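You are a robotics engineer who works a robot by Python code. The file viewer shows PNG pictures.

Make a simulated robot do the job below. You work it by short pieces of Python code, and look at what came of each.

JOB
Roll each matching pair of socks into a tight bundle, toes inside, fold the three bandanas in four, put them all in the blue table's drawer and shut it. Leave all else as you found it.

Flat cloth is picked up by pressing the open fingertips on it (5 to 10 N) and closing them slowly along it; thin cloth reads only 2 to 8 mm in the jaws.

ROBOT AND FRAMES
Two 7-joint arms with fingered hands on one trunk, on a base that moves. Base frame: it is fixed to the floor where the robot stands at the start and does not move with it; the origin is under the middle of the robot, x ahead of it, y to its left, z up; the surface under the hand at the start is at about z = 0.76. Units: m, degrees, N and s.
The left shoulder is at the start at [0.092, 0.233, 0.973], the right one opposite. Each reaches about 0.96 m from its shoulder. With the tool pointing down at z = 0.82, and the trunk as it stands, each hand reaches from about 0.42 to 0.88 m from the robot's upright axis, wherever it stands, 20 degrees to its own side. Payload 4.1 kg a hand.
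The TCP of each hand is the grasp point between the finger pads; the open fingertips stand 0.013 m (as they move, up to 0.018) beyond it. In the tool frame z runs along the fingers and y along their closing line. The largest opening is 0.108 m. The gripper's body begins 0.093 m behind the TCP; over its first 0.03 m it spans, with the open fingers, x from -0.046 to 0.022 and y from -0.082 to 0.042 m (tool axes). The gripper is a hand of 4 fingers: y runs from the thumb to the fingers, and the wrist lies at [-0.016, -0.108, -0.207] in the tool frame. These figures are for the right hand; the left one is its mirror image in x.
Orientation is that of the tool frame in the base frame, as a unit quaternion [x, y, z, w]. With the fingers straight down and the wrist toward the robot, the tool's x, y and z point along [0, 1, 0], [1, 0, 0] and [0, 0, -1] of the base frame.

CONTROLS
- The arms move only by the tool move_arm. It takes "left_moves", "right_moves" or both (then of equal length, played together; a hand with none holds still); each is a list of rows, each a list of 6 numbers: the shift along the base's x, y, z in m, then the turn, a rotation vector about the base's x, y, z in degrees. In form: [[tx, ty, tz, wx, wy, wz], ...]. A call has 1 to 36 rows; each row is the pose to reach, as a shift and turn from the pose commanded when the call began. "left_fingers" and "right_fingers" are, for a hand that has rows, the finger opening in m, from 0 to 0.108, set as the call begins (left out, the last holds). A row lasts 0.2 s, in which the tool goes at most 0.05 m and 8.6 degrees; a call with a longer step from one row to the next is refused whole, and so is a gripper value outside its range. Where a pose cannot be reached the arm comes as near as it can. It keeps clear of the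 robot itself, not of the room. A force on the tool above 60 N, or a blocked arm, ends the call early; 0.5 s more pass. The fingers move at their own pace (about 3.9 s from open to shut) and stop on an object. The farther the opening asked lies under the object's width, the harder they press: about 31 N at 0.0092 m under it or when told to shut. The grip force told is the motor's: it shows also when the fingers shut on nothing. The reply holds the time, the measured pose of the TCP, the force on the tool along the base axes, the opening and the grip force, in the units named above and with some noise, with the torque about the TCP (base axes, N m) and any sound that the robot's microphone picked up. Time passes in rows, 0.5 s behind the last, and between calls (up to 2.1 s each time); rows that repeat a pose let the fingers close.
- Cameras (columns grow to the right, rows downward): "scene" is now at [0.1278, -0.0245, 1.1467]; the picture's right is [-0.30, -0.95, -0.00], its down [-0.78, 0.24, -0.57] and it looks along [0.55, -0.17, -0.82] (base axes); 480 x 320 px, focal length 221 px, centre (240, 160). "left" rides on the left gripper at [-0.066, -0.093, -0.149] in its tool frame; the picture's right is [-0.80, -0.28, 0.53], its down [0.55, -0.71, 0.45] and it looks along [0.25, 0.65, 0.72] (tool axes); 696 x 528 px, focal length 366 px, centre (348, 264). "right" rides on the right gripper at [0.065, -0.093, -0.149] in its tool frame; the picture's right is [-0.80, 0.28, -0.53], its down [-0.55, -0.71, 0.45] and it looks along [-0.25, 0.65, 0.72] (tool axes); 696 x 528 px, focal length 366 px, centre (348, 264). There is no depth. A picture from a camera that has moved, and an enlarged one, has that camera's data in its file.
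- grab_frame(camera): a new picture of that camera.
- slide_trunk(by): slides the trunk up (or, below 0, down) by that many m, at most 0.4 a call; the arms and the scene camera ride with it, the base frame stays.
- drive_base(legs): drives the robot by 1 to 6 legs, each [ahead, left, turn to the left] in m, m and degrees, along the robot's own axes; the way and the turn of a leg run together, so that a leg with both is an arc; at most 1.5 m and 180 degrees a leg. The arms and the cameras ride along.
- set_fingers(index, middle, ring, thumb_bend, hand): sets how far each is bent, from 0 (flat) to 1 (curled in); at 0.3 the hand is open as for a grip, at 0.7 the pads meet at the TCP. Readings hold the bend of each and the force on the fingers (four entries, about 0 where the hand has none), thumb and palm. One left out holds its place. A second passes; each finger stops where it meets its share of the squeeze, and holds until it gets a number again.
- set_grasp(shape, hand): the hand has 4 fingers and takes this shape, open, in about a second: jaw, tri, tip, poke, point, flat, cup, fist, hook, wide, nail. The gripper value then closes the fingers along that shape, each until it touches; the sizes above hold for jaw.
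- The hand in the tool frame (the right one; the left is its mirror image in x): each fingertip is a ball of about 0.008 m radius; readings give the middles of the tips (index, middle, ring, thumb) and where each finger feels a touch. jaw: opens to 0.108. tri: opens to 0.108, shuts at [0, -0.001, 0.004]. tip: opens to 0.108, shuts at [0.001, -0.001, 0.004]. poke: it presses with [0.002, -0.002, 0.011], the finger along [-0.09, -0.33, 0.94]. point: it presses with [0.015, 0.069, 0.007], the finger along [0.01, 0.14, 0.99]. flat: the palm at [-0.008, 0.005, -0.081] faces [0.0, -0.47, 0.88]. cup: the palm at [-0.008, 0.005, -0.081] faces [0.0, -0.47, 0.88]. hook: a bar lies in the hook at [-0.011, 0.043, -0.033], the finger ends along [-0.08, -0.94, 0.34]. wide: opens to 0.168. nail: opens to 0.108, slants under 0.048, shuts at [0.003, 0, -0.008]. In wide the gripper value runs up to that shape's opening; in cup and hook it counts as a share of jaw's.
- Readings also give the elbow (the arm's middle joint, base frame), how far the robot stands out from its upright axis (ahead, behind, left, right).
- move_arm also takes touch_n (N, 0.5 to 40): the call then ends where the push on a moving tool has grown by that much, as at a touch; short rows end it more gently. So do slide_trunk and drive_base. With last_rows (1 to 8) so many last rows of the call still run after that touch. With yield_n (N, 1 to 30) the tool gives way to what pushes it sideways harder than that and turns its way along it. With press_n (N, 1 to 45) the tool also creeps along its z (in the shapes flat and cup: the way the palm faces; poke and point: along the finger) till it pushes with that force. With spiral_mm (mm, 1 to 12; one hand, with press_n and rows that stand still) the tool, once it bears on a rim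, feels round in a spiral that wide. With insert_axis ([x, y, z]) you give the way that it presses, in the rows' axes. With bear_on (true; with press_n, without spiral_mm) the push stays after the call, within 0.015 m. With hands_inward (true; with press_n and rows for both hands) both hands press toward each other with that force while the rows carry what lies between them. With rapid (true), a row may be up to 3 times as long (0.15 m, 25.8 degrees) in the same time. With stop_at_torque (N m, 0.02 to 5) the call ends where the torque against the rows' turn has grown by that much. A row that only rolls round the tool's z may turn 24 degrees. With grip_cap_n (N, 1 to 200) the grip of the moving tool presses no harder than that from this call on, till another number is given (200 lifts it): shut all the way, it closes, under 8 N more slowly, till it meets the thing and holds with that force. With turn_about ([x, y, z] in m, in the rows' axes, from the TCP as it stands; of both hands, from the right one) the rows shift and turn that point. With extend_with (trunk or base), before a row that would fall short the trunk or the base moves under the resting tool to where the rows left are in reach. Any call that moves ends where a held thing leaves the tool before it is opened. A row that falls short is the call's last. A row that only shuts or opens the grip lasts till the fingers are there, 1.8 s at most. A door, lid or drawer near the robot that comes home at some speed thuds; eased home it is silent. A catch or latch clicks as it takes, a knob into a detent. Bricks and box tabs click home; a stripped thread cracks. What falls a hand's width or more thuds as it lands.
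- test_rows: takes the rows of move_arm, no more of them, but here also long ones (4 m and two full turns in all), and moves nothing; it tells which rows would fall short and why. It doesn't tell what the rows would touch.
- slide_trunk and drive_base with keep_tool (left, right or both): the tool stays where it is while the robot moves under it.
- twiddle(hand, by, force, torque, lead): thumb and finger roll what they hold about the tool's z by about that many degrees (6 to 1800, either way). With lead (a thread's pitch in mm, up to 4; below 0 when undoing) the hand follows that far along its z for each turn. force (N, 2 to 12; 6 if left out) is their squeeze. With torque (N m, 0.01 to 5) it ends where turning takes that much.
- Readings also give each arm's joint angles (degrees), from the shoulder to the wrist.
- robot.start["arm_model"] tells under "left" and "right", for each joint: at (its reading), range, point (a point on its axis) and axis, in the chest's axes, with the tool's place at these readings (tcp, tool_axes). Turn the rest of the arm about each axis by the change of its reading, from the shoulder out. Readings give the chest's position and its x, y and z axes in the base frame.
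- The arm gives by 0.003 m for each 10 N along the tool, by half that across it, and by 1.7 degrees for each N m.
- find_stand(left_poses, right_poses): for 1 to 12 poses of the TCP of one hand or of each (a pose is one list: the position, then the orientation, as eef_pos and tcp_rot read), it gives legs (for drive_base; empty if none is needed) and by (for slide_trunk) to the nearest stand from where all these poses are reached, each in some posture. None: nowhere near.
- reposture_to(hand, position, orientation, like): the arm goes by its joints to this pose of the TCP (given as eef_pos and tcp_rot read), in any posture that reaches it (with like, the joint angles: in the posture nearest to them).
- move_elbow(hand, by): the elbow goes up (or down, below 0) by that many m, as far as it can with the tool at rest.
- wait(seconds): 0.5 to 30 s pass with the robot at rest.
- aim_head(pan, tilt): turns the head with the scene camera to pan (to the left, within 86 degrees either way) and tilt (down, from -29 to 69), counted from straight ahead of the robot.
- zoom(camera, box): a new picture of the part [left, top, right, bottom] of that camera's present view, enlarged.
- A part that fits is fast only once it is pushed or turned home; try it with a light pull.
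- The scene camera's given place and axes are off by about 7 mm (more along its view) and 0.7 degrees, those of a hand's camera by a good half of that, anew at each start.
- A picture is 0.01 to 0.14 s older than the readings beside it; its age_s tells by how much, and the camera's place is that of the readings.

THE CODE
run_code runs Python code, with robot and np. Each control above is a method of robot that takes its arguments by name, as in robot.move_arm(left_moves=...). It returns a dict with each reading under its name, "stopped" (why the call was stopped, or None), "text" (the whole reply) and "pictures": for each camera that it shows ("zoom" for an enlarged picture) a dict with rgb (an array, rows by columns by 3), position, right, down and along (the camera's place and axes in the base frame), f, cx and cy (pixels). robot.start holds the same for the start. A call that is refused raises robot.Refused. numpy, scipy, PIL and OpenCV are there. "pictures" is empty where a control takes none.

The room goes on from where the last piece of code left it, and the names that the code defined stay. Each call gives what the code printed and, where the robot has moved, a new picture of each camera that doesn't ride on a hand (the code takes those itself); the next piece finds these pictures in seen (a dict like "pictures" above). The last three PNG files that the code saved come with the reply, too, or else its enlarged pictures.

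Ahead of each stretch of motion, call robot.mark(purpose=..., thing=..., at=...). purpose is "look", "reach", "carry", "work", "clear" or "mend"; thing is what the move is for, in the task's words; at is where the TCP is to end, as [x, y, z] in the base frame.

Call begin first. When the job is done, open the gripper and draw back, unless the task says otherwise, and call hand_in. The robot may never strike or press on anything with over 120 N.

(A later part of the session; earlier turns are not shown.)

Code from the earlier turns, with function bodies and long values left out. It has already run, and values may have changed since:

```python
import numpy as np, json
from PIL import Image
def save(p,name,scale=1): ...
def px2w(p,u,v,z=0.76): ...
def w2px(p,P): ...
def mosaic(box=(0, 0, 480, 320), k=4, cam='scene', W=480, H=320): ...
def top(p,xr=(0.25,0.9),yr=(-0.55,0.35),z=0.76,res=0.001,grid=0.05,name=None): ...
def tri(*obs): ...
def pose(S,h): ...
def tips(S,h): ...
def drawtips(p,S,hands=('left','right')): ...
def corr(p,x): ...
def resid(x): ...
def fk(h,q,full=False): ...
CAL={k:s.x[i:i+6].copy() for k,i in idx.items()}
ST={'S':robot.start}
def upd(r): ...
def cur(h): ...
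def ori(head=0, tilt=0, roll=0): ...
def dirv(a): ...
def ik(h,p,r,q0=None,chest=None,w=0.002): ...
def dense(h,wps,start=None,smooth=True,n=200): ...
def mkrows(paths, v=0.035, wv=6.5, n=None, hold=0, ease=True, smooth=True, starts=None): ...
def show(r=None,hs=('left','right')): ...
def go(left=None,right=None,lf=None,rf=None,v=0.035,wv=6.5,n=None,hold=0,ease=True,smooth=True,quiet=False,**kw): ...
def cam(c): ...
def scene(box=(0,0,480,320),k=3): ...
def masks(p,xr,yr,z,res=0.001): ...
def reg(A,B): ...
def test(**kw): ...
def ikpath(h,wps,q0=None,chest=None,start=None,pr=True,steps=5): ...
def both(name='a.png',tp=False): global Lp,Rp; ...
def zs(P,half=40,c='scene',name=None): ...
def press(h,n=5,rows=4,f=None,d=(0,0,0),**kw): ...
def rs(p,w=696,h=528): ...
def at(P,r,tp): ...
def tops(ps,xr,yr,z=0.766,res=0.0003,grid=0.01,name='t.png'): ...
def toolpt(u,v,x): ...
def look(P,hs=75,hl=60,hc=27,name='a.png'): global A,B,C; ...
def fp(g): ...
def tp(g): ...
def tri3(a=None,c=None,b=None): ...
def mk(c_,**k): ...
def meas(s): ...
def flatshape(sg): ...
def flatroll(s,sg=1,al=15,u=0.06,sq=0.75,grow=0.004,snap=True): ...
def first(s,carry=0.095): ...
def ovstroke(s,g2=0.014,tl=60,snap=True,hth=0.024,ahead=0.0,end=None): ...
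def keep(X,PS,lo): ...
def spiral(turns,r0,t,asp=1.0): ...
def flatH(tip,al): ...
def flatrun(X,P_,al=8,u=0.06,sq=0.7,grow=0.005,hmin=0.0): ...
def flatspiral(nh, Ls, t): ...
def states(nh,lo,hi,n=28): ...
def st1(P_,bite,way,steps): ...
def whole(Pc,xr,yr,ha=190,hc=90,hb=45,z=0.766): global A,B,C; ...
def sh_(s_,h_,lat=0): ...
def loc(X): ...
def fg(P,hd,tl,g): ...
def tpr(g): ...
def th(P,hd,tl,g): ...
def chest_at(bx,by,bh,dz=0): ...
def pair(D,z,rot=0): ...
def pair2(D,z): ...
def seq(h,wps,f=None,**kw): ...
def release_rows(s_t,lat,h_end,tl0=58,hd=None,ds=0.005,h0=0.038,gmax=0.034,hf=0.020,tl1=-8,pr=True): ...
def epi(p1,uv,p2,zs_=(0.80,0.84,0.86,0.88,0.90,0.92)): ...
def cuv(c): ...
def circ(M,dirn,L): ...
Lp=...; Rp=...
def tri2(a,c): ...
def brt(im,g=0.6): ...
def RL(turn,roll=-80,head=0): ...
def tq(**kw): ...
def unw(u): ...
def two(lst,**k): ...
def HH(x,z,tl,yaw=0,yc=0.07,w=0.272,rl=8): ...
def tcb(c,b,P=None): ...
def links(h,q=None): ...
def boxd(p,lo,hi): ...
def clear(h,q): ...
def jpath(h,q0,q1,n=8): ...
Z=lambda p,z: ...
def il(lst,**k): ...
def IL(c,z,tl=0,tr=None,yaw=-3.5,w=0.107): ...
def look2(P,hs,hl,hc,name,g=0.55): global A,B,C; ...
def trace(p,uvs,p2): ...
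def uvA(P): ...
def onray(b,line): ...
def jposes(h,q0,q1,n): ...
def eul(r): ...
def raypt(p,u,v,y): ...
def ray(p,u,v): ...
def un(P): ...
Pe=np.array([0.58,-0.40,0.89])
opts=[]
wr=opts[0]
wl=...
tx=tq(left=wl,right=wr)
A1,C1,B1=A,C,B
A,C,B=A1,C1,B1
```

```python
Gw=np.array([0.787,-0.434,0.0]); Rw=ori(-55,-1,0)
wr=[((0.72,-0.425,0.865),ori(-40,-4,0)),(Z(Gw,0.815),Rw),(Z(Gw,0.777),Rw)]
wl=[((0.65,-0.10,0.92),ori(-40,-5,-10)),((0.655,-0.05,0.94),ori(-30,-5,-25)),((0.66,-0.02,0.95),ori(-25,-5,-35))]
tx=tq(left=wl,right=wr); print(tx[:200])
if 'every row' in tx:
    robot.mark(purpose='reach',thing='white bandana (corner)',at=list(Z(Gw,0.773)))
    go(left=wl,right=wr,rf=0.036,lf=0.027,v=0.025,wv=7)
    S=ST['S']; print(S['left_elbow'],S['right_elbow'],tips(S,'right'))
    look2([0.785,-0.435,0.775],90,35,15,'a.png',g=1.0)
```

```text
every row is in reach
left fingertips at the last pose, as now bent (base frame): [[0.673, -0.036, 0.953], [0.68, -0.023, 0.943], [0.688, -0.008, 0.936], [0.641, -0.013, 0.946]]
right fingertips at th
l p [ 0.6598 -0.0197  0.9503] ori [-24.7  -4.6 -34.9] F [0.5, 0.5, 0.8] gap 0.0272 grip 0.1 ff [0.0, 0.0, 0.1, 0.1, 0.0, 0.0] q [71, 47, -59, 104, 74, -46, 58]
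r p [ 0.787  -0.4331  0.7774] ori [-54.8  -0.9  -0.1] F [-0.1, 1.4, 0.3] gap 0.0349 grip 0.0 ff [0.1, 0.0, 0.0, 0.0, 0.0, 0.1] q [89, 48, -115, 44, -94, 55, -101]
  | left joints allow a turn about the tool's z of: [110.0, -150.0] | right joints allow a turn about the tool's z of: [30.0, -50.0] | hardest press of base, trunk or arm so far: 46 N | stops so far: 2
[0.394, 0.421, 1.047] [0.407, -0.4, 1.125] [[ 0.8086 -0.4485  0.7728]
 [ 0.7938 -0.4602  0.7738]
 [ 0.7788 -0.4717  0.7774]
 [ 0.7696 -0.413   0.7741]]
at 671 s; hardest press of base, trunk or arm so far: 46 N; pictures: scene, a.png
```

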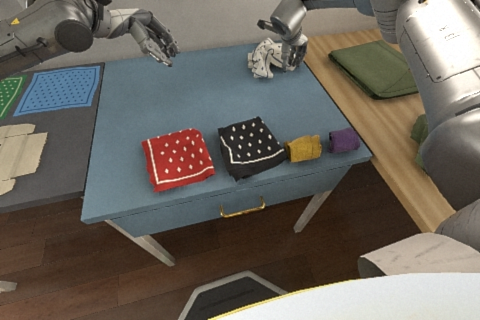

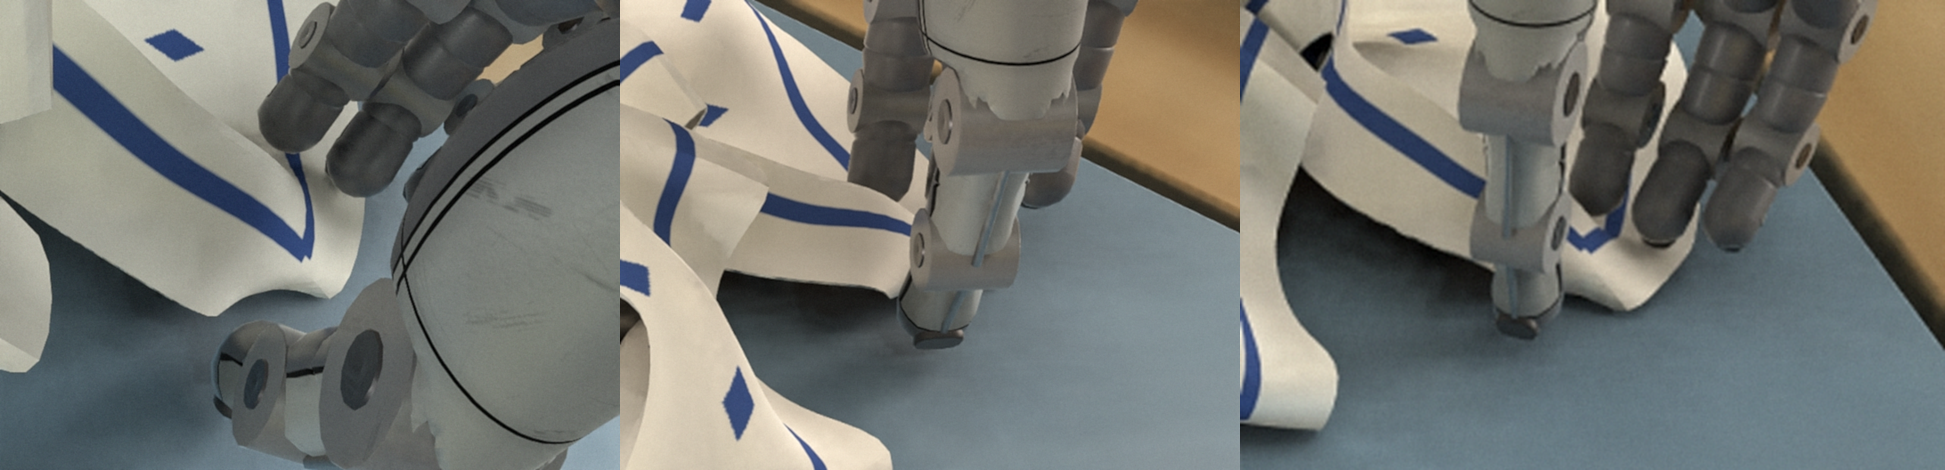

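```python
go(right=[(np.array([0.790,-0.432,0.774]),Rw)],n=2,quiet=True)
press('right',5,rows=8,f=0.0,grip_cap_n=15)
print(ST['S']['right_fingertips'])
look2([0.785,-0.435,0.775],90,35,15,'a.png',g=1.0)
```

```text
r p [ 0.7898 -0.4318  0.7754] ori [-55.3  -0.9  -0.1] F [0.7, 2.0, 4.5] gap 0.0 grip 14.6 ff [0.1, 0.0, 0.1, 0.1, 1.7, 0.0] q [88, 47, -114, 42, -94, 56, -101]
  | right joints allow a turn about the tool's z of: [30.0, -50.0] | hardest press of base, trunk or arm so far: 46 N | stops so far: 2
[[0.0118, 0.0025, 0.004], [-0.01, 0.0016, 0.0048], [-0.0271, -0.0003, 0.0005], [0.0009, -0.0099, 0.005]]
at 676 s; hardest press of base, trunk or arm so far: 46 N; pictures: scene, a.png
```

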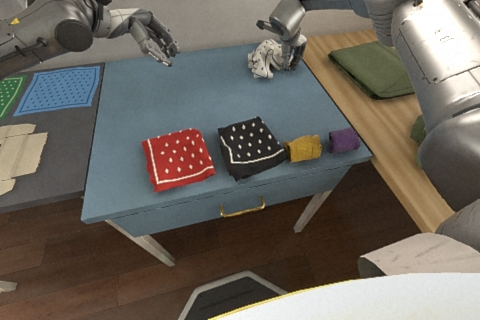

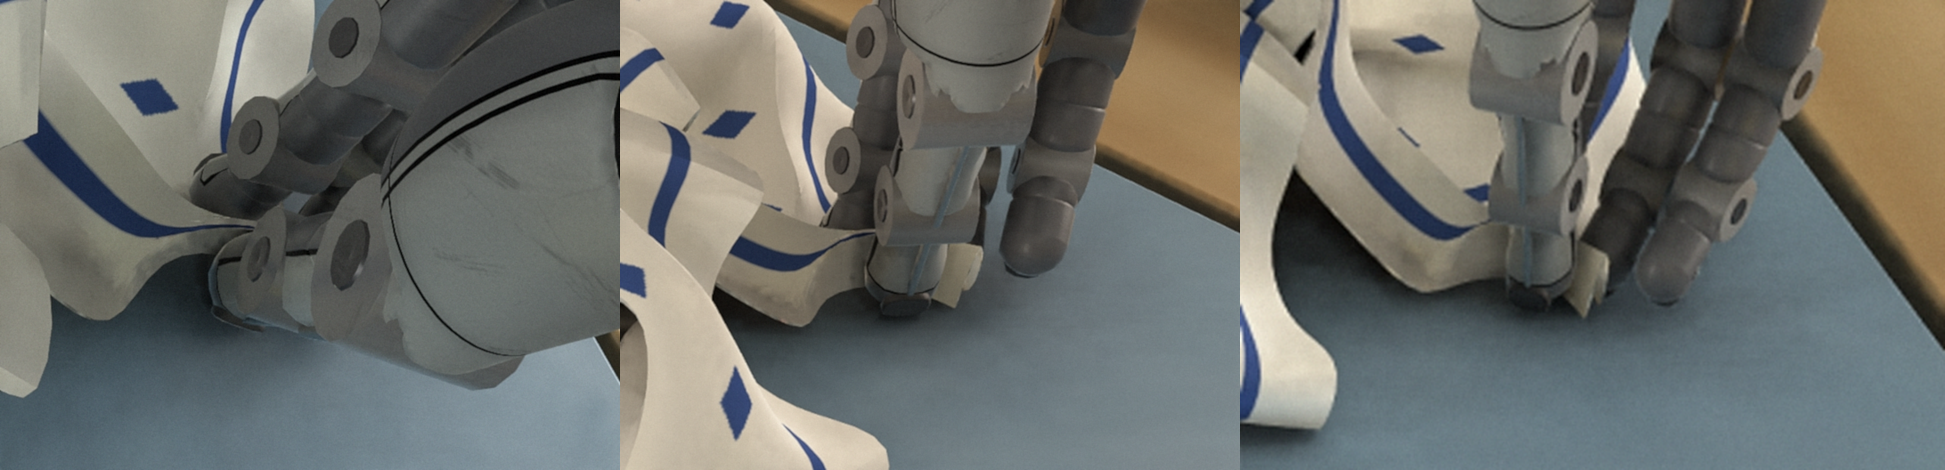

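```python
wr=[((0.785,-0.425,0.86),ori(-52,-2,0)),((0.77,-0.38,1.02),ori(-35,-8,0)),((0.72,-0.25,1.16),ori(-15,-12,0)),((0.665,-0.11,1.225),ori(5,-14,0))]
wl=[((0.66,-0.01,0.955),ori(-23,-5,-40)),((0.665,0.02,0.965),ori(-20,-4,-48)),((0.67,0.05,0.975),ori(-17,-3,-55)),((0.67,0.065,0.98),ori(-15,-3,-60))]
tx=tq(left=wl,right=wr); print(tx[:200])
if 'every row' in tx:
    robot.mark(purpose='work',thing='white bandana',at=list(wr[-1][0]))
    go(left=wl,right=wr,v=0.028,hold=5)
    S=ST['S']; print(S['right_fingertips'],S['left_elbow'])
    both('b.png'); q=zs([0.67,-0.1,0.95],90); Image.fromarray(rs(q,1200,800)).save('s.png')
```

```text
every row is in reach
left fingertips at the last pose, as now bent (base frame): [[0.688, 0.052, 0.986], [0.691, 0.06, 0.97], [0.696, 0.072, 0.957], [0.649, 0.068, 0.976]]
right fingertips at the las
l p [0.6699 0.0642 0.9798] ori [-15.3  -3.2 -60.1] F [-0.6, 0.4, -1.2] gap 0.0272 grip 0.1 ff [0.0, 0.0, 0.0, 0.1, 0.1, 0.0] q [59, 55, -46, 104, 94, -35, 54]
r p [ 0.6648 -0.111   1.2216] ori [  5.1 -13.9  -0. ] F [-0.8, 2.1, -0.3] gap 0.0 grip 14.9 ff [0.0, 0.1, 0.0, 0.0, 0.0, 0.0] q [129, 59, -98, 81, -86, 62, -134]
  | left joints allow a turn about the tool's z of: [110.0, -140.0] | right joints allow a turn about the tool's z of: [110.0, -20.0] | hardest press of base, trunk or arm so far: 46 N | stops so far: 2
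[[0.0118, 0.0025, 0.004], [-0.0093, 0.0028, 0.0047], [-0.0271, -0.0003, 0.0005], [0.0013, -0.0092, 0.0054]] [0.34, 0.488, 1.013]
at 684 s; hardest press of base, trunk or arm so far: 46 N; pictures: scene, b.png, s.png
```

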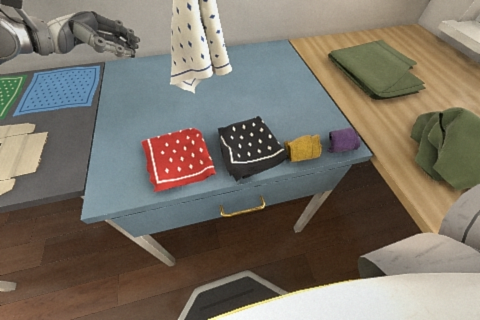

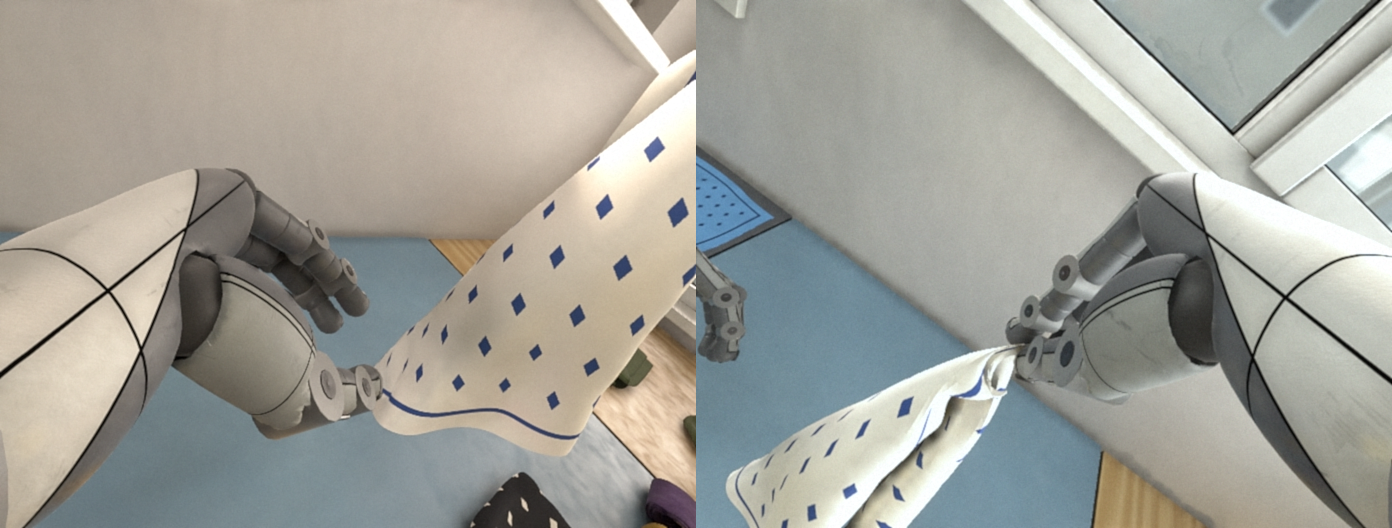

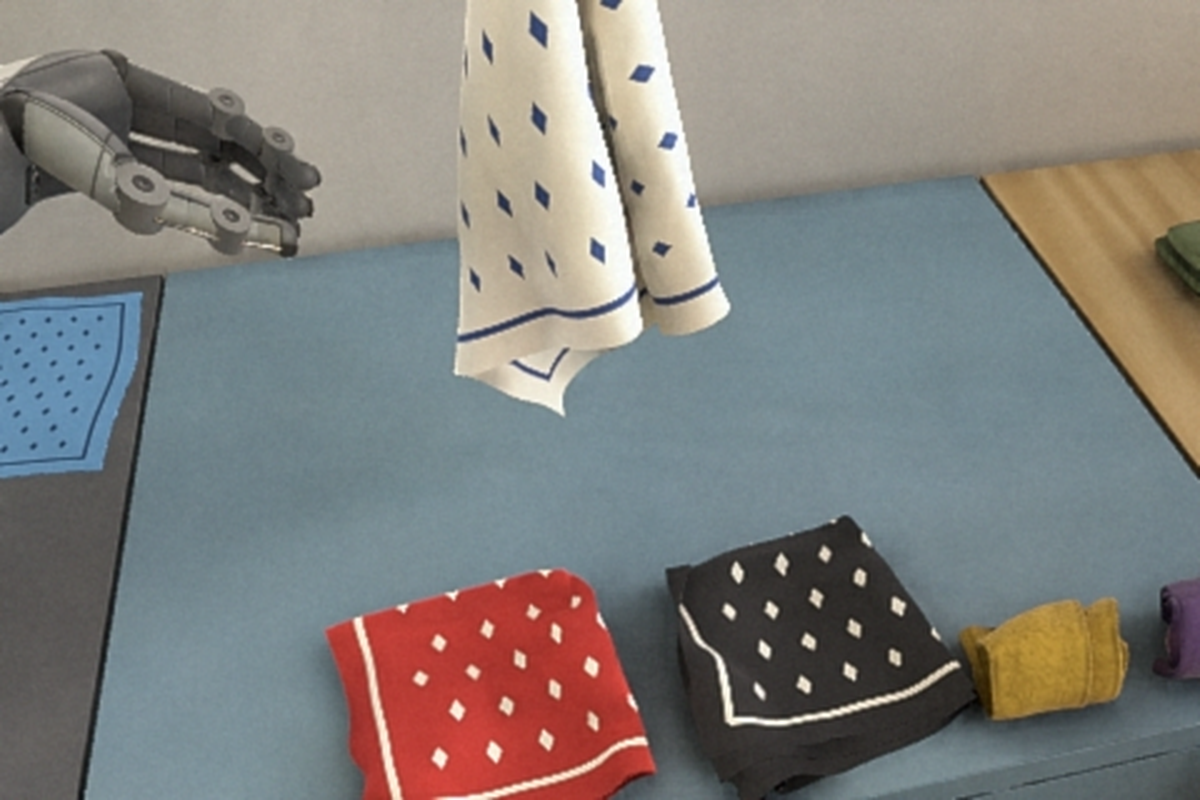

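```python
a=corr(robot.zoom(camera='right',box=[10,290,380,528])['pictures']['zoom'],CAL['right']); print(a['rgb'].shape)
b=zs([0.66,-0.11,0.93],50)
Image.fromarray(np.hstack([rs(a,1000,643),rs(b,964,643)])).save('a.png')
print(tri((q,563/2.5,413/2.5),(Lp,375,410)), tri((q,458/2.5,340/2.5),(Rp,738-696,480)))
```

```text
(528, 696, 3)
(array([ 0.6767, -0.0599,  0.8182]), [0.003, 0.003]) (array([ 0.6381, -0.0096,  0.9084]), [0.0058, 0.0058])
at 686 s; hardest press of base, trunk or arm so far: 46 N; pictures: a.png
```

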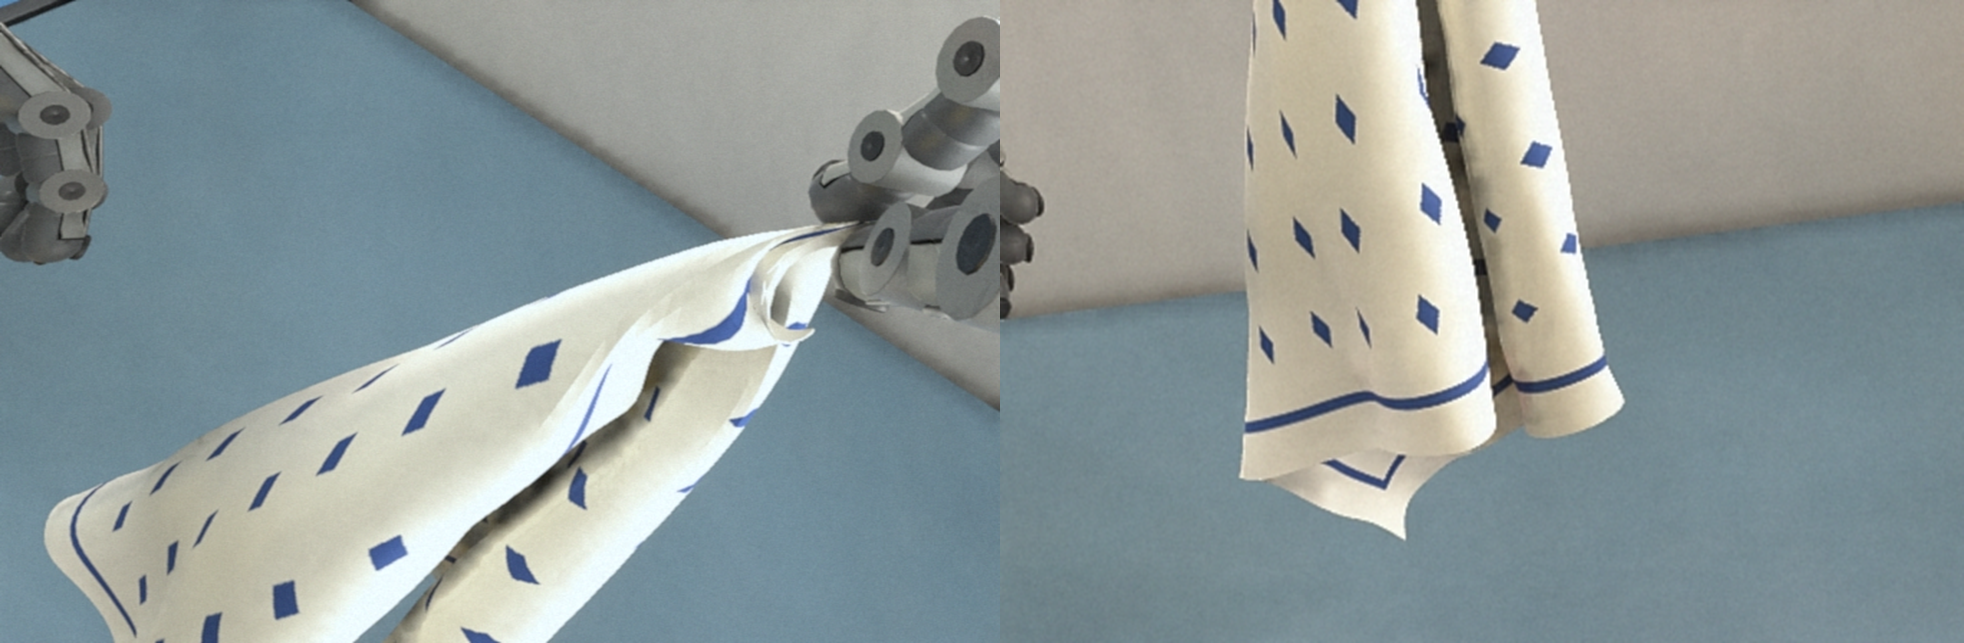

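```python
wr=[((0.63,-0.06,1.225),ori(40,-14,0))]
wl=[((0.735,0.08,0.99),ori(-42,-3,-60))]
tx=tq(left=wl,right=wr); print(tx[:200])
if 'every row' in tx:
    robot.mark(purpose='reach',thing='white bandana (second corner)',at=list(wl[-1][0]))
    go(left=wl,right=wr,v=0.022,wv=5,hold=5)
    both('b.png'); q=zs([0.63,-0.04,0.95],70); Image.fromarray(rs(q,1200,800)).save('s.png')
```

```text
every row is in reach
left fingertips at the last pose, as now bent (base frame): [[0.746, 0.061, 0.996], [0.752, 0.067, 0.98], [0.762, 0.075, 0.967], [0.718, 0.093, 0.986]]
right fingertips at the la
l p [0.7352 0.0808 0.9892] ori [-41.6  -3.3 -60.2] F [0.1, 1.8, 0.8] gap 0.0272 grip 0.1 ff [0.1, 0.0, 0.0, 0.0, 0.0, 0.0] q [76, 32, -32, 43, 120, -82, 0]
r p [ 0.6301 -0.06    1.2255] ori [ 39.9 -14.1  -0.1] F [-0.1, 1.2, -0.1] gap 0.0 grip 14.9 ff [0.0, 0.0, 0.0, 0.0, 0.1, 0.0] q [113, 61, -78, 80, -70, 57, -172]
  | left joints allow a turn about the tool's z of: [10.0, -80.0] | right joints allow a turn about the tool's z of: [140.0, 0.0] | hardest press of base, trunk or arm so far: 46 N | stops so far: 2
at 690 s; hardest press of base, trunk or arm so far: 46 N; pictures: scene, b.png, s.png
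```

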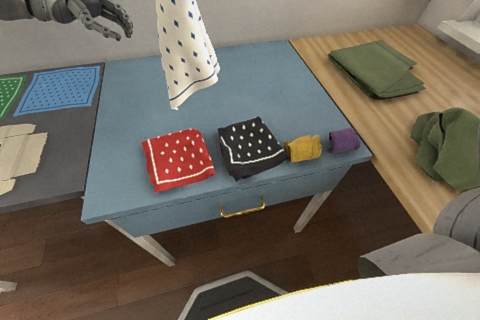

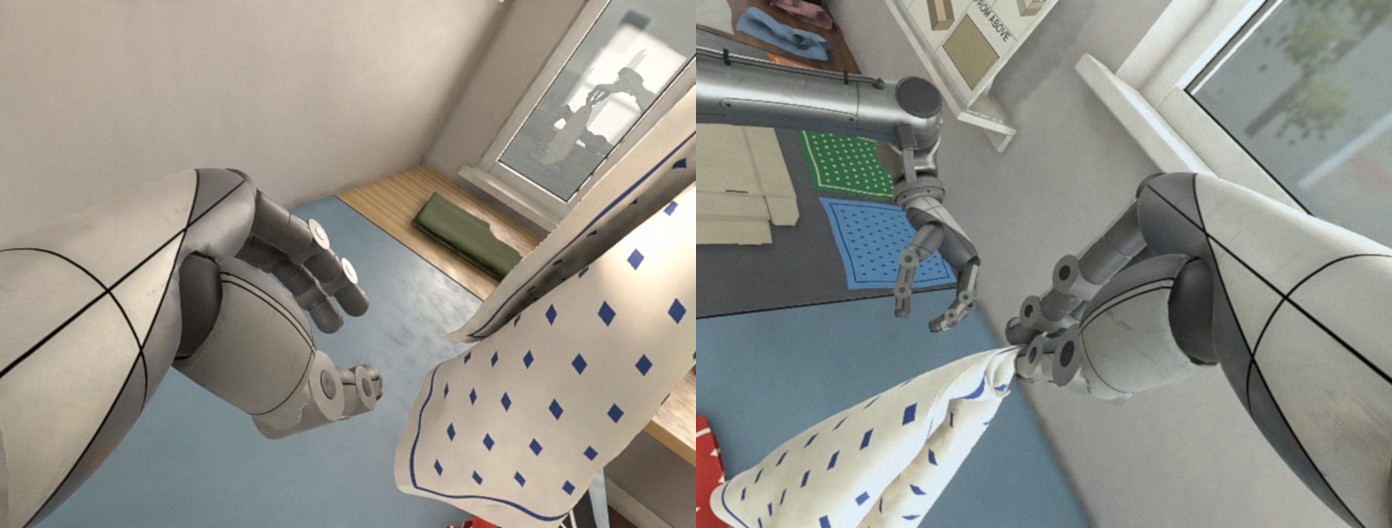

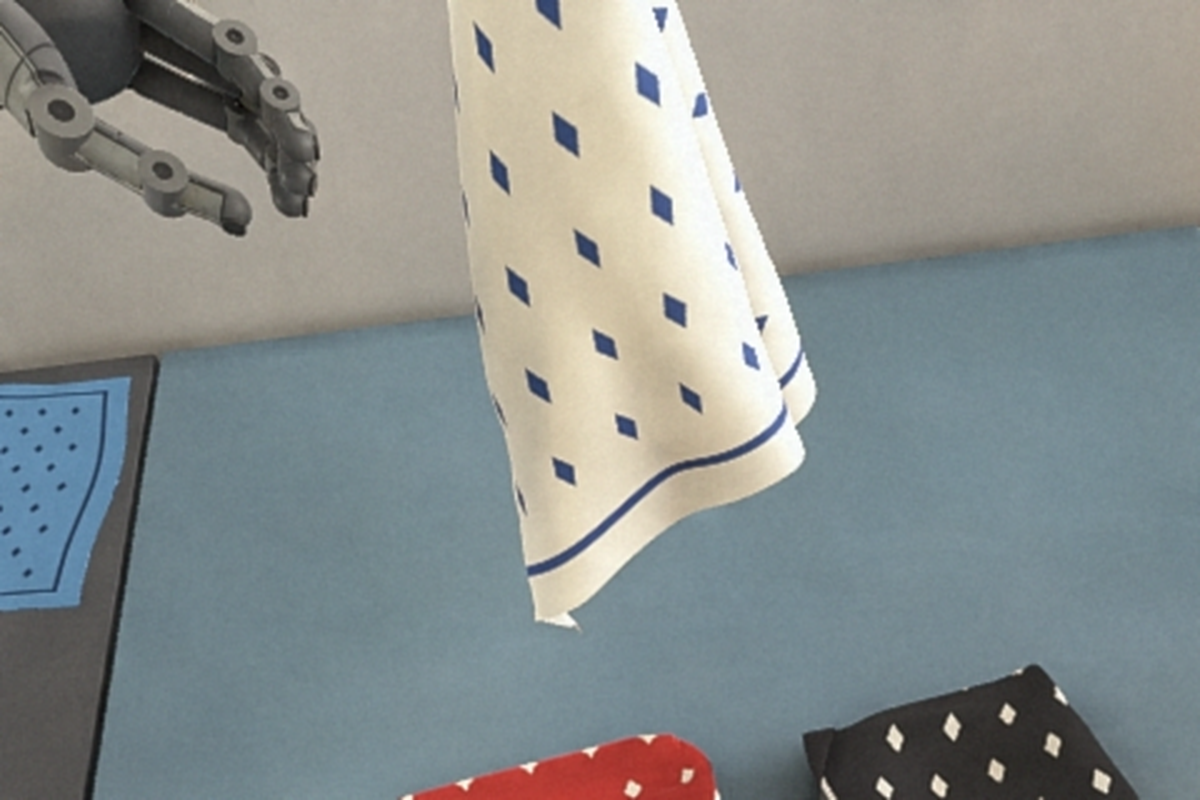

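```python
Ca=corr(robot.zoom(camera='left',box=[420,240,578,360])['pictures']['zoom'],CAL['left']); Image.fromarray(rs(Ca,1044,792)).save('a.png')
o=Lp['position']; d=ray(Lp,447,337); pr=cur('right')[0]
for s in (0.28,0.30,0.32,0.34,0.36,0.38): P=o+d*s; print(s,np.round(P,3),round(np.linalg.norm(P-pr),3))
```

```text
0.28 [ 0.685 -0.013  0.962] 0.273
0.3 [ 0.682 -0.03   0.951] 0.28
0.32 [ 0.679 -0.046  0.941] 0.289
0.34 [ 0.676 -0.063  0.93 ] 0.299
0.36 [ 0.673 -0.079  0.919] 0.31
0.38 [ 0.67  -0.096  0.908] 0.322
at 690 s; hardest press of base, trunk or arm so far: 46 N; pictures: a.png
```

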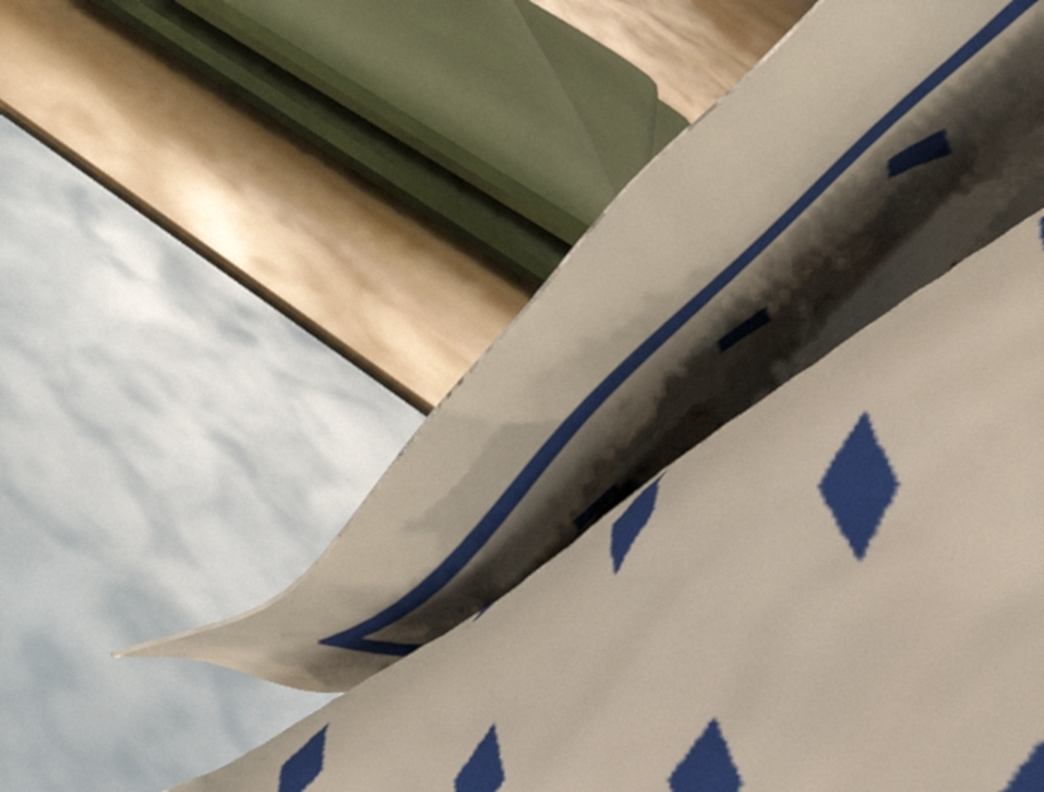

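```python
wl=[((0.712,0.035,0.972),ori(-30,0,-66))]
print(tq(left=wl)[:100])
go(left=wl,v=0.015,wv=4,hold=1)
Cb=zs([0.675,-0.04,0.955],75,c='left'); Image.fromarray(rs(Cb,1044,792)).save('a.png')
```

```text
every row is in reach
left fingertips at the last pose, as now bent (base frame): [[0.727, 0.018, 0.
l p [0.712  0.0335 0.9722] ori [-30.1   0.2 -65.8] F [-0.7, 3.2, 0.4] gap 0.0272 grip 0.0 ff [0.0, 0.0, 0.1, 0.0, 0.0, 0.1] q [66, 39, -39, 72, 119, -58, 22]
  | left joints allow a turn about the tool's z of: [50.0, -90.0] | hardest press of base, trunk or arm so far: 46 N | stops so far: 2
at 693 s; hardest press of base, trunk or arm so far: 46 N; pictures: scene, a.png
```

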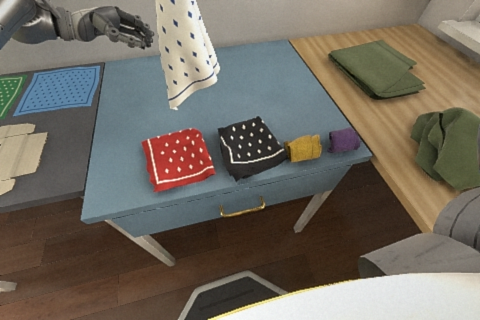

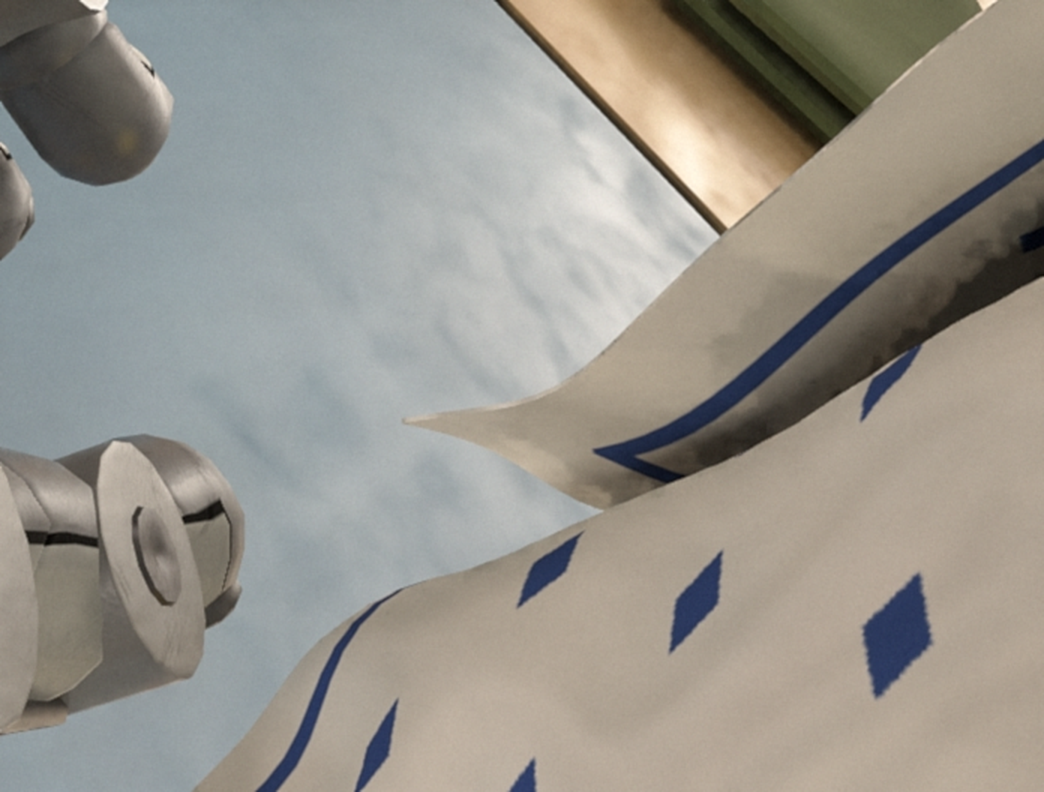

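```python
print(Ca['position'],Cb['position'])
def t2(a,b):
    P,e=tri((Ca,a[0]/1.5,a[1]/1.5),(Cb,b[0]/1.5,b[1]/1.5)); r1=ray(Ca,a[0]/1.5,a[1]/1.5); r2=ray(Cb,b[0]/1.5,b[1]/1.5)
    return np.round(P,4),e,round(np.degrees(np.arccos(r1@r2)),1)
for nm,a,b in [('tip',(113,655),(402,421)),('bc',(318,642),(592,451)),('bc in',(362,638),(634,456)),('d1',(859,486),(897,635)),('d2',(634,525),(890,383)),('d3 top',(715,718),(722,551)),('d3 top',(715,718),(920,573)),('d4 top',(494,723),(722,551)),('d5 top',(328,724),(584,531)),('dflap',(743,331),(1038,238))]: print(nm,t2(a,b))
```

```text
[0.7253 0.2178 1.1146] [0.6877 0.173  1.0933]
tip (array([ 0.6818, -0.0584,  0.9252]), [0.0002, 0.0002], np.float64(6.4))
bc (array([ 0.6623, -0.0646,  0.9413]), [0.0, 0.0], np.float64(5.7))
bc in (array([ 0.6583, -0.0662,  0.9447]), [0.0, 0.0], np.float64(5.6))
d1 (array([0.6864, 0.1321, 1.0752]), [0.0102, 0.0102], np.float64(8.7))
d2 (array([ 0.6495, -0.048 ,  0.9882]), [0.0002, 0.0002], np.float64(5.6))
d3 top (array([0.6702, 0.0722, 1.0343]), [0.0033, 0.0033], np.float64(9.6))
d3 top (array([ 0.6383, -0.0204,  0.9886]), [0.0001, 0.0001], np.float64(5.3))
d4 top (array([ 0.6474, -0.0392,  0.9616]), [0.0002, 0.0002], np.float64(5.5))
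d5 top (array([ 0.6558, -0.0584,  0.9358]), [0.0001, 0.0001], np.float64(5.6))
dflap (array([ 0.6465, -0.0836,  1.0005]), [0.0008, 0.0008], np.float64(5.2))
at 693 s; hardest press of base, trunk or arm so far: 46 N; pictures: none, as the robot has not moved
```

```python
sh=np.array([-0.055,0.05,0.012]); pr,rr=cur('right')
G=np.array([0.665,-0.0625,0.947])+sh; Rg=ori(-55,0,-70); zt=Rg.apply([0,0,1])
wr=[(pr+sh*0.5,rr),(pr+sh,rr)]
wl=[((0.70,0.045,0.98),ori(-42,0,-68)),(G-zt*0.06,Rg)]
tx=tq(left=wl+[(G,Rg)],right=wr+wr[-1:]); print(tx[:150])
if 'every row' in tx:
    go(left=wl,right=wr,v=0.01,wv=3,hold=6)
    Ca=zs(G,80,c='left'); B=zs(G,35)
    Image.fromarray(np.hstack([rs(Ca,1044,792),rs(B,900,792)])).save('a.png')
```

```text
every row is in reach
left fingertips at the last pose, as now bent (base frame): [[0.617, -0.033, 0.965], [0.622, -0.029, 0.949], [0.631, -0.024, 0.9
l p [0.657  0.0206 0.9801] ori [-55.   -0.1 -70. ] F [-0.2, 3.6, 0.6] gap 0.0272 grip 0.1 ff [0.1, 0.1, 0.1, 0.1, 0.0, 0.0] q [71, 29, -33, 53, 128, -87, 7]
r p [ 0.5748 -0.0103  1.2376] ori [ 39.9 -14.1  -0.1] F [0.4, 1.9, 0.1] gap 0.0 grip 15.4 ff [0.0, 0.0, 0.1, 0.1, 0.0, 0.0] q [119, 60, -78, 87, -74, 58, -160]
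  | left joints allow a turn about the tool's z of: [20.0, -90.0] | right joints allow a turn about the tool's z of: [150.0, -10.0] | hardest press of base, trunk or arm so far: 46 N | stops so far: 2
at 697 s; hardest press of base, trunk or arm so far: 46 N; pictures: scene, a.png
```

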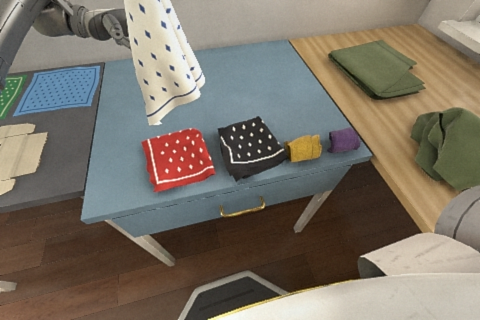

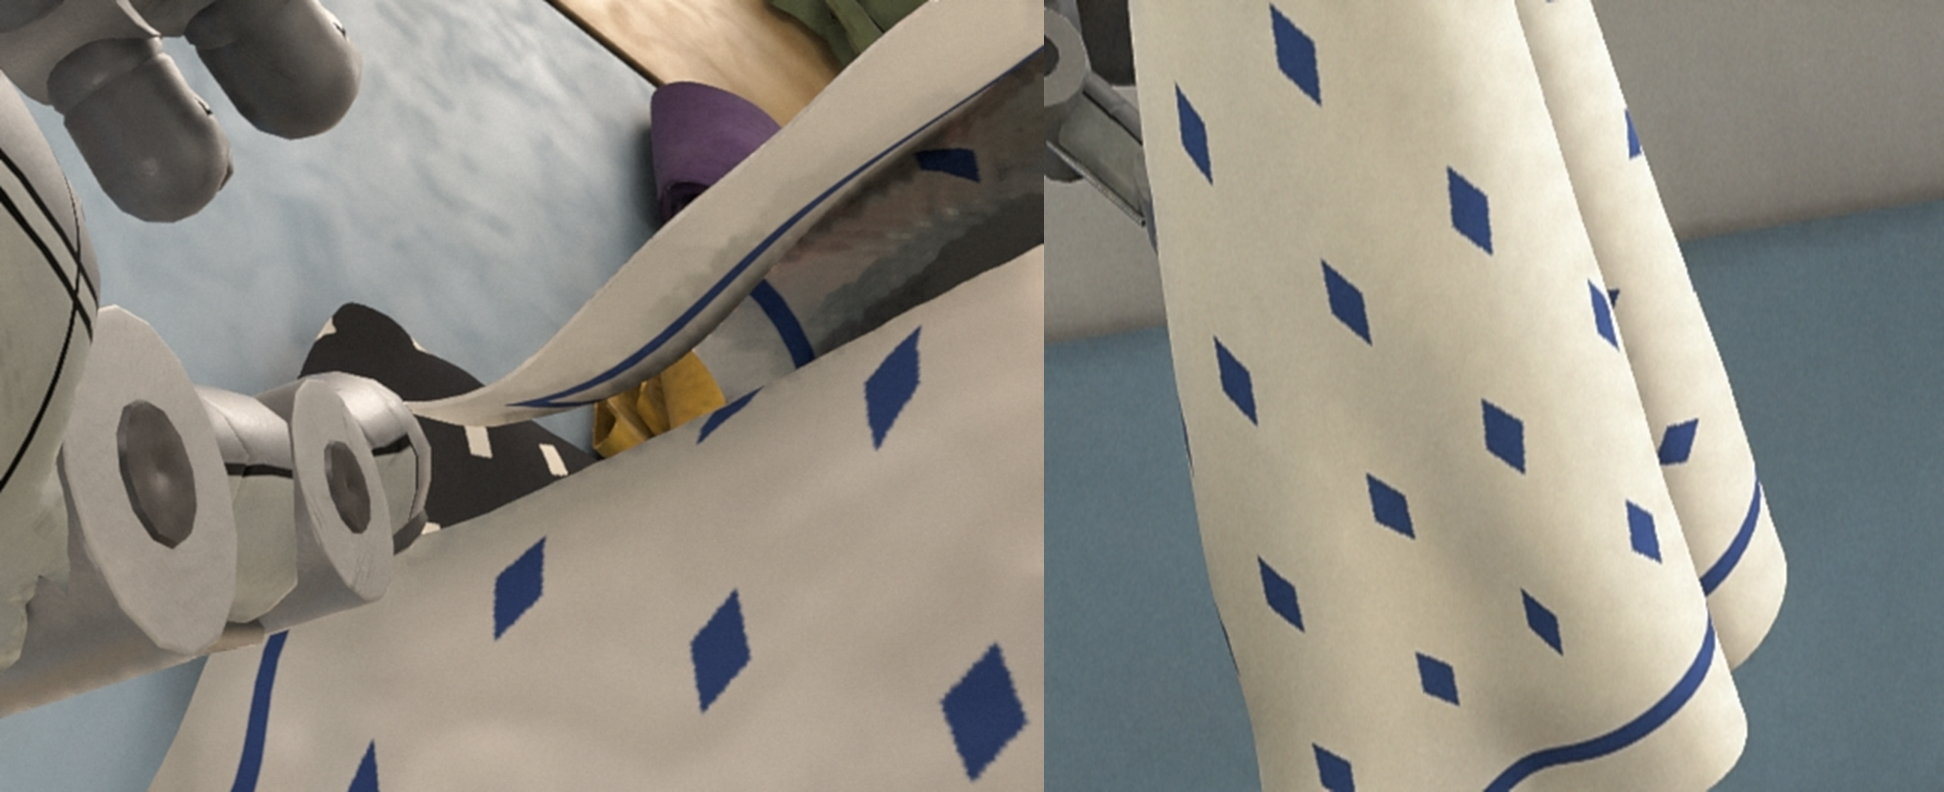

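```python
Cs=dict(Cb); Cs['position']=Cb['position']+(cur('right')[0]-pr); print(Ca['position'],Cs['position'])
def t3(a,b):
    P,e=tri((Ca,a[0]/1.5,a[1]/1.5),(Cs,b[0]/1.5,b[1]/1.5)); r1=ray(Ca,a[0]/1.5,a[1]/1.5); r2=ray(Cs,b[0]/1.5,b[1]/1.5)
    return np.round(P,4),e,round(np.degrees(np.arccos(r1@r2)),1)
for nm,a,b in [('bc',(505,405),(592,451)),('tip',(398,403),(402,421)),('d2',(893,388),(890,383)),('d4',(721,651),(696,603)),('d5',(520,588),(550,569)),('d3',(984,712),(897,635)),('dflap',(948,162),(1038,238))]: print(nm,t3(a,b))
# edge and border line of the flap by epipolar search
def along(curveA,curveB):
    out=[]
    cb=np.array(curveB,float); t=np.linspace(0,len(cb)-1,300); cb=np.c_[np.interp(t,range(len(cb)),cb[:,0]),np.interp(t,range(len(cb)),cb[:,1])]
    for a in curveA:
        rs_=[t3(a,b) for b in cb[::2]]; k=np.argmin([r[1][0] for r in rs_]); out.append((rs_[k][0],rs_[k][1][0]))
    return out
print(along([(520,365),(600,283),(700,198)],[(402,421),(540,395),(600,355),(720,232),(860,115),(985,5)]))
print(along([(600,382),(700,305),(800,217)],[(592,451),(690,425),(790,338),(900,245),(1040,148)]))
```

```text
[0.7    0.1627 1.0924] [0.6323 0.2229 1.1055]
bc (array([ 0.6062, -0.021 ,  0.9496]), [0.0001, 0.0001], np.float64(17.6))
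tip (array([0.6257, 0.0004, 0.9506]), [0.0053, 0.0053], np.float64(18.5))
d2 (array([0.5953, 0.009 , 1.0039]), [0.0003, 0.0003], np.float64(22.1))
d4 (array([0.5914, 0.0225, 0.9737]), [0.0001, 0.0001], np.float64(21.9))
d5 (array([0.6015, 0.007 , 0.9507]), [0.0001, 0.0001], np.float64(19.5))
d3 (array([0.5811, 0.0361, 0.9976]), [0.0, 0.0], np.float64(24.4))
dflap (array([ 0.5928, -0.0233,  1.0151]), [0.0006, 0.0006], np.float64(19.6))
[(array([ 0.6165, -0.0061,  0.9674]), 0.0), (array([ 0.6172, -0.0074,  0.9828]), 0.0001), (array([ 0.618 , -0.0056,  1.0006]), 0.0001)]
[(array([ 0.6021, -0.0175,  0.964 ]), 0.0001), (array([ 0.6021, -0.0168,  0.9825]), 0.0001), (array([ 0.6025, -0.0172,  1.0001]), 0.0)]
at 697 s; hardest press of base, trunk or arm so far: 46 N; pictures: none, as the robot has not moved
```

```python
G=np.array([0.6075,-0.0265,0.958])
wl=[(G-zt*0.04,Rg),(G,Rg)]
robot.mark(purpose='reach',thing='white bandana (second corner)',at=list(G))
go(left=wl,v=0.008,hold=1)
Ca=zs(G,90,c='left'); Image.fromarray(rs(Ca,1044,792)).save('a.png')
```

```text
l p [ 0.6066 -0.0269  0.9576] ori [-55.   -0.  -70.1] F [0.0, 2.8, -0.5] gap 0.0272 grip 0.0 ff [0.1, 0.1, 0.0, 0.0, 0.1, 0.2] q [64, 31, -36, 72, 128, -75, 14]
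  | left joints allow a turn about the tool's z of: [50.0, -110.0] | hardest press of base, trunk or arm so far: 46 N | stops so far: 2
at 700 s; hardest press of base, trunk or arm so far: 46 N; pictures: scene, a.png
```

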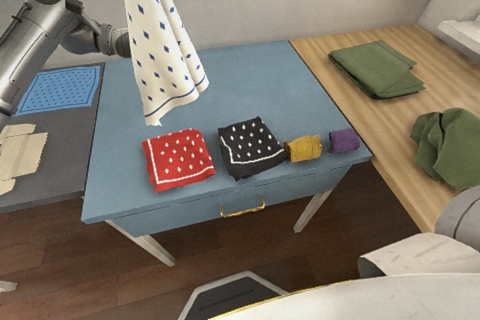

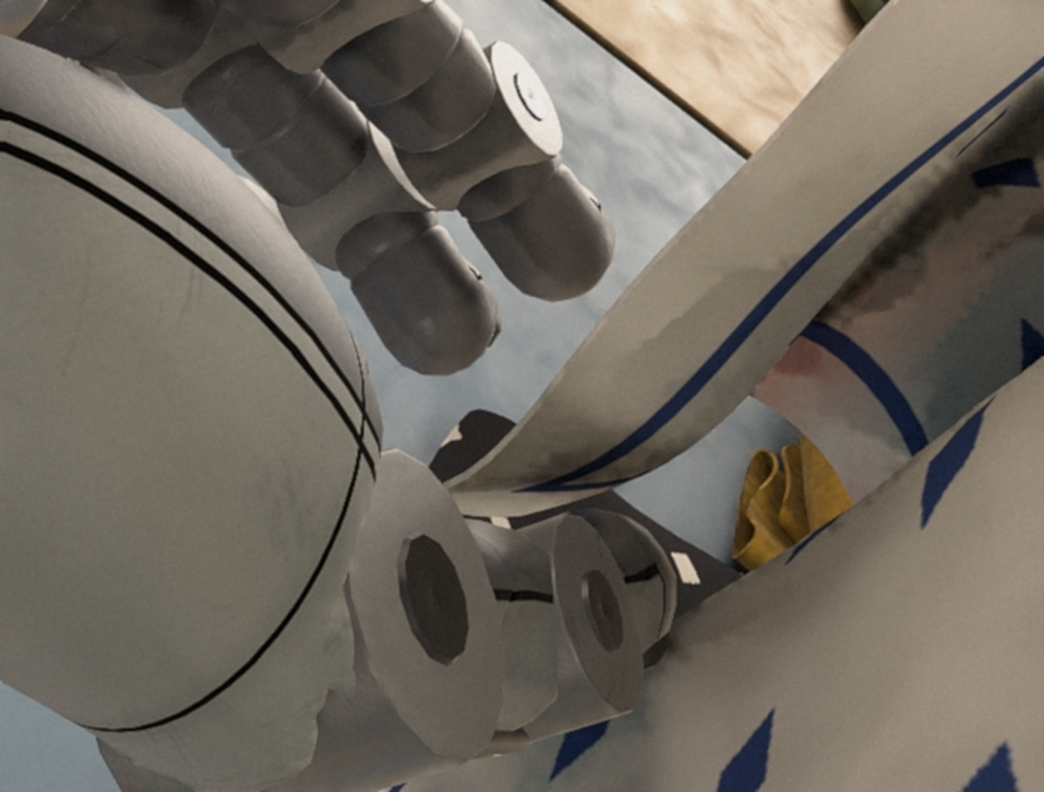

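```python
go(left=[(G,Rg)],lf=0.0,n=1,hold=6,grip_cap_n=15,quiet=True)
print(ST['S']['left_fingertips'])
wl=[((0.665,0.04,1.01),ori(-38,-3,-55)),((0.675,0.11,1.10),ori(-18,-8,-30)),((0.66,0.13,1.19),ori(0,-12,-8))]
wr=[((0.595,-0.07,1.235),ori(40,-14,0)),((0.62,-0.12,1.205),ori(38,-14,0)),((0.645,-0.135,1.155),ori(35,-12,0))]
print([round(np.linalg.norm(np.array(a[0])-np.array(b[0])),3) for a,b in zip(wl,wr)])
tx=tq(left=wl,right=wr); print(tx[:200])
if 'every row' in tx and ST['S']['left_fingertips'][3][1]<-0.006:
    robot.mark(purpose='work',thing='white bandana',at=list(wl[-1][0]))
    go(left=wl,right=wr,v=0.02,wv=5.5,hold=3)
    print(ST['S']['left_fingertips'],ST['S']['left_elbow'])
    both('b.png'); q=zs([0.65,0.0,0.95],90); Image.fromarray(rs(q,1200,800)).save('s.png')
```

```text
[[-0.0099, 0.0029, 0.0055], [0.0107, 0.0026, 0.0055], [0.0279, 0.0009, -0.0001], [-0.0007, -0.0109, 0.004]]
[np.float64(0.26), np.float64(0.259), np.float64(0.268)]
every row is in reach
left fingertips at the last pose, as now bent (base frame): [[0.664, 0.119, 1.187], [0.664, 0.139, 1.184], [0.661, 0.158, 1.186], [0.65, 0.128, 1.183]]
right fingertips at the la
l p [0.6601 0.129  1.1899] ori [  0.2 -11.7  -7.9] F [0.4, -1.3, -0.5] gap 0.0 grip 14.8 ff [0.0, 0.0, 0.0, 0.0, 0.1, 0.1] q [98, 60, -59, 108, 70, -83, 73]
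r p [ 0.645  -0.1354  1.1549] ori [ 35.2 -12.1  -0.1] F [-1.2, 3.1, 2.7] gap 0.0 grip 15.3 ff [0.0, 0.0, 0.0, 0.1, 0.1, 0.0] q [103, 68, -74, 86, -76, 57, -171]
  | left joints allow a turn about the tool's z of: [130.0, -130.0] | right joints allow a turn about the tool's z of: [170.0, 0.0] | hardest press of base, trunk or arm so far: 46 N | stops so far: 2
[[-0.0027, 0.0055, 0.0039], [0.01, -0.0004, 0.0038], [0.0279, 0.0009, -0.0001], [-0.0007, -0.0109, 0.004]] [0.355, 0.446, 1.225]
at 708 s; hardest press of base, trunk or arm so far: 46 N; pictures: scene, b.png, s.png
```

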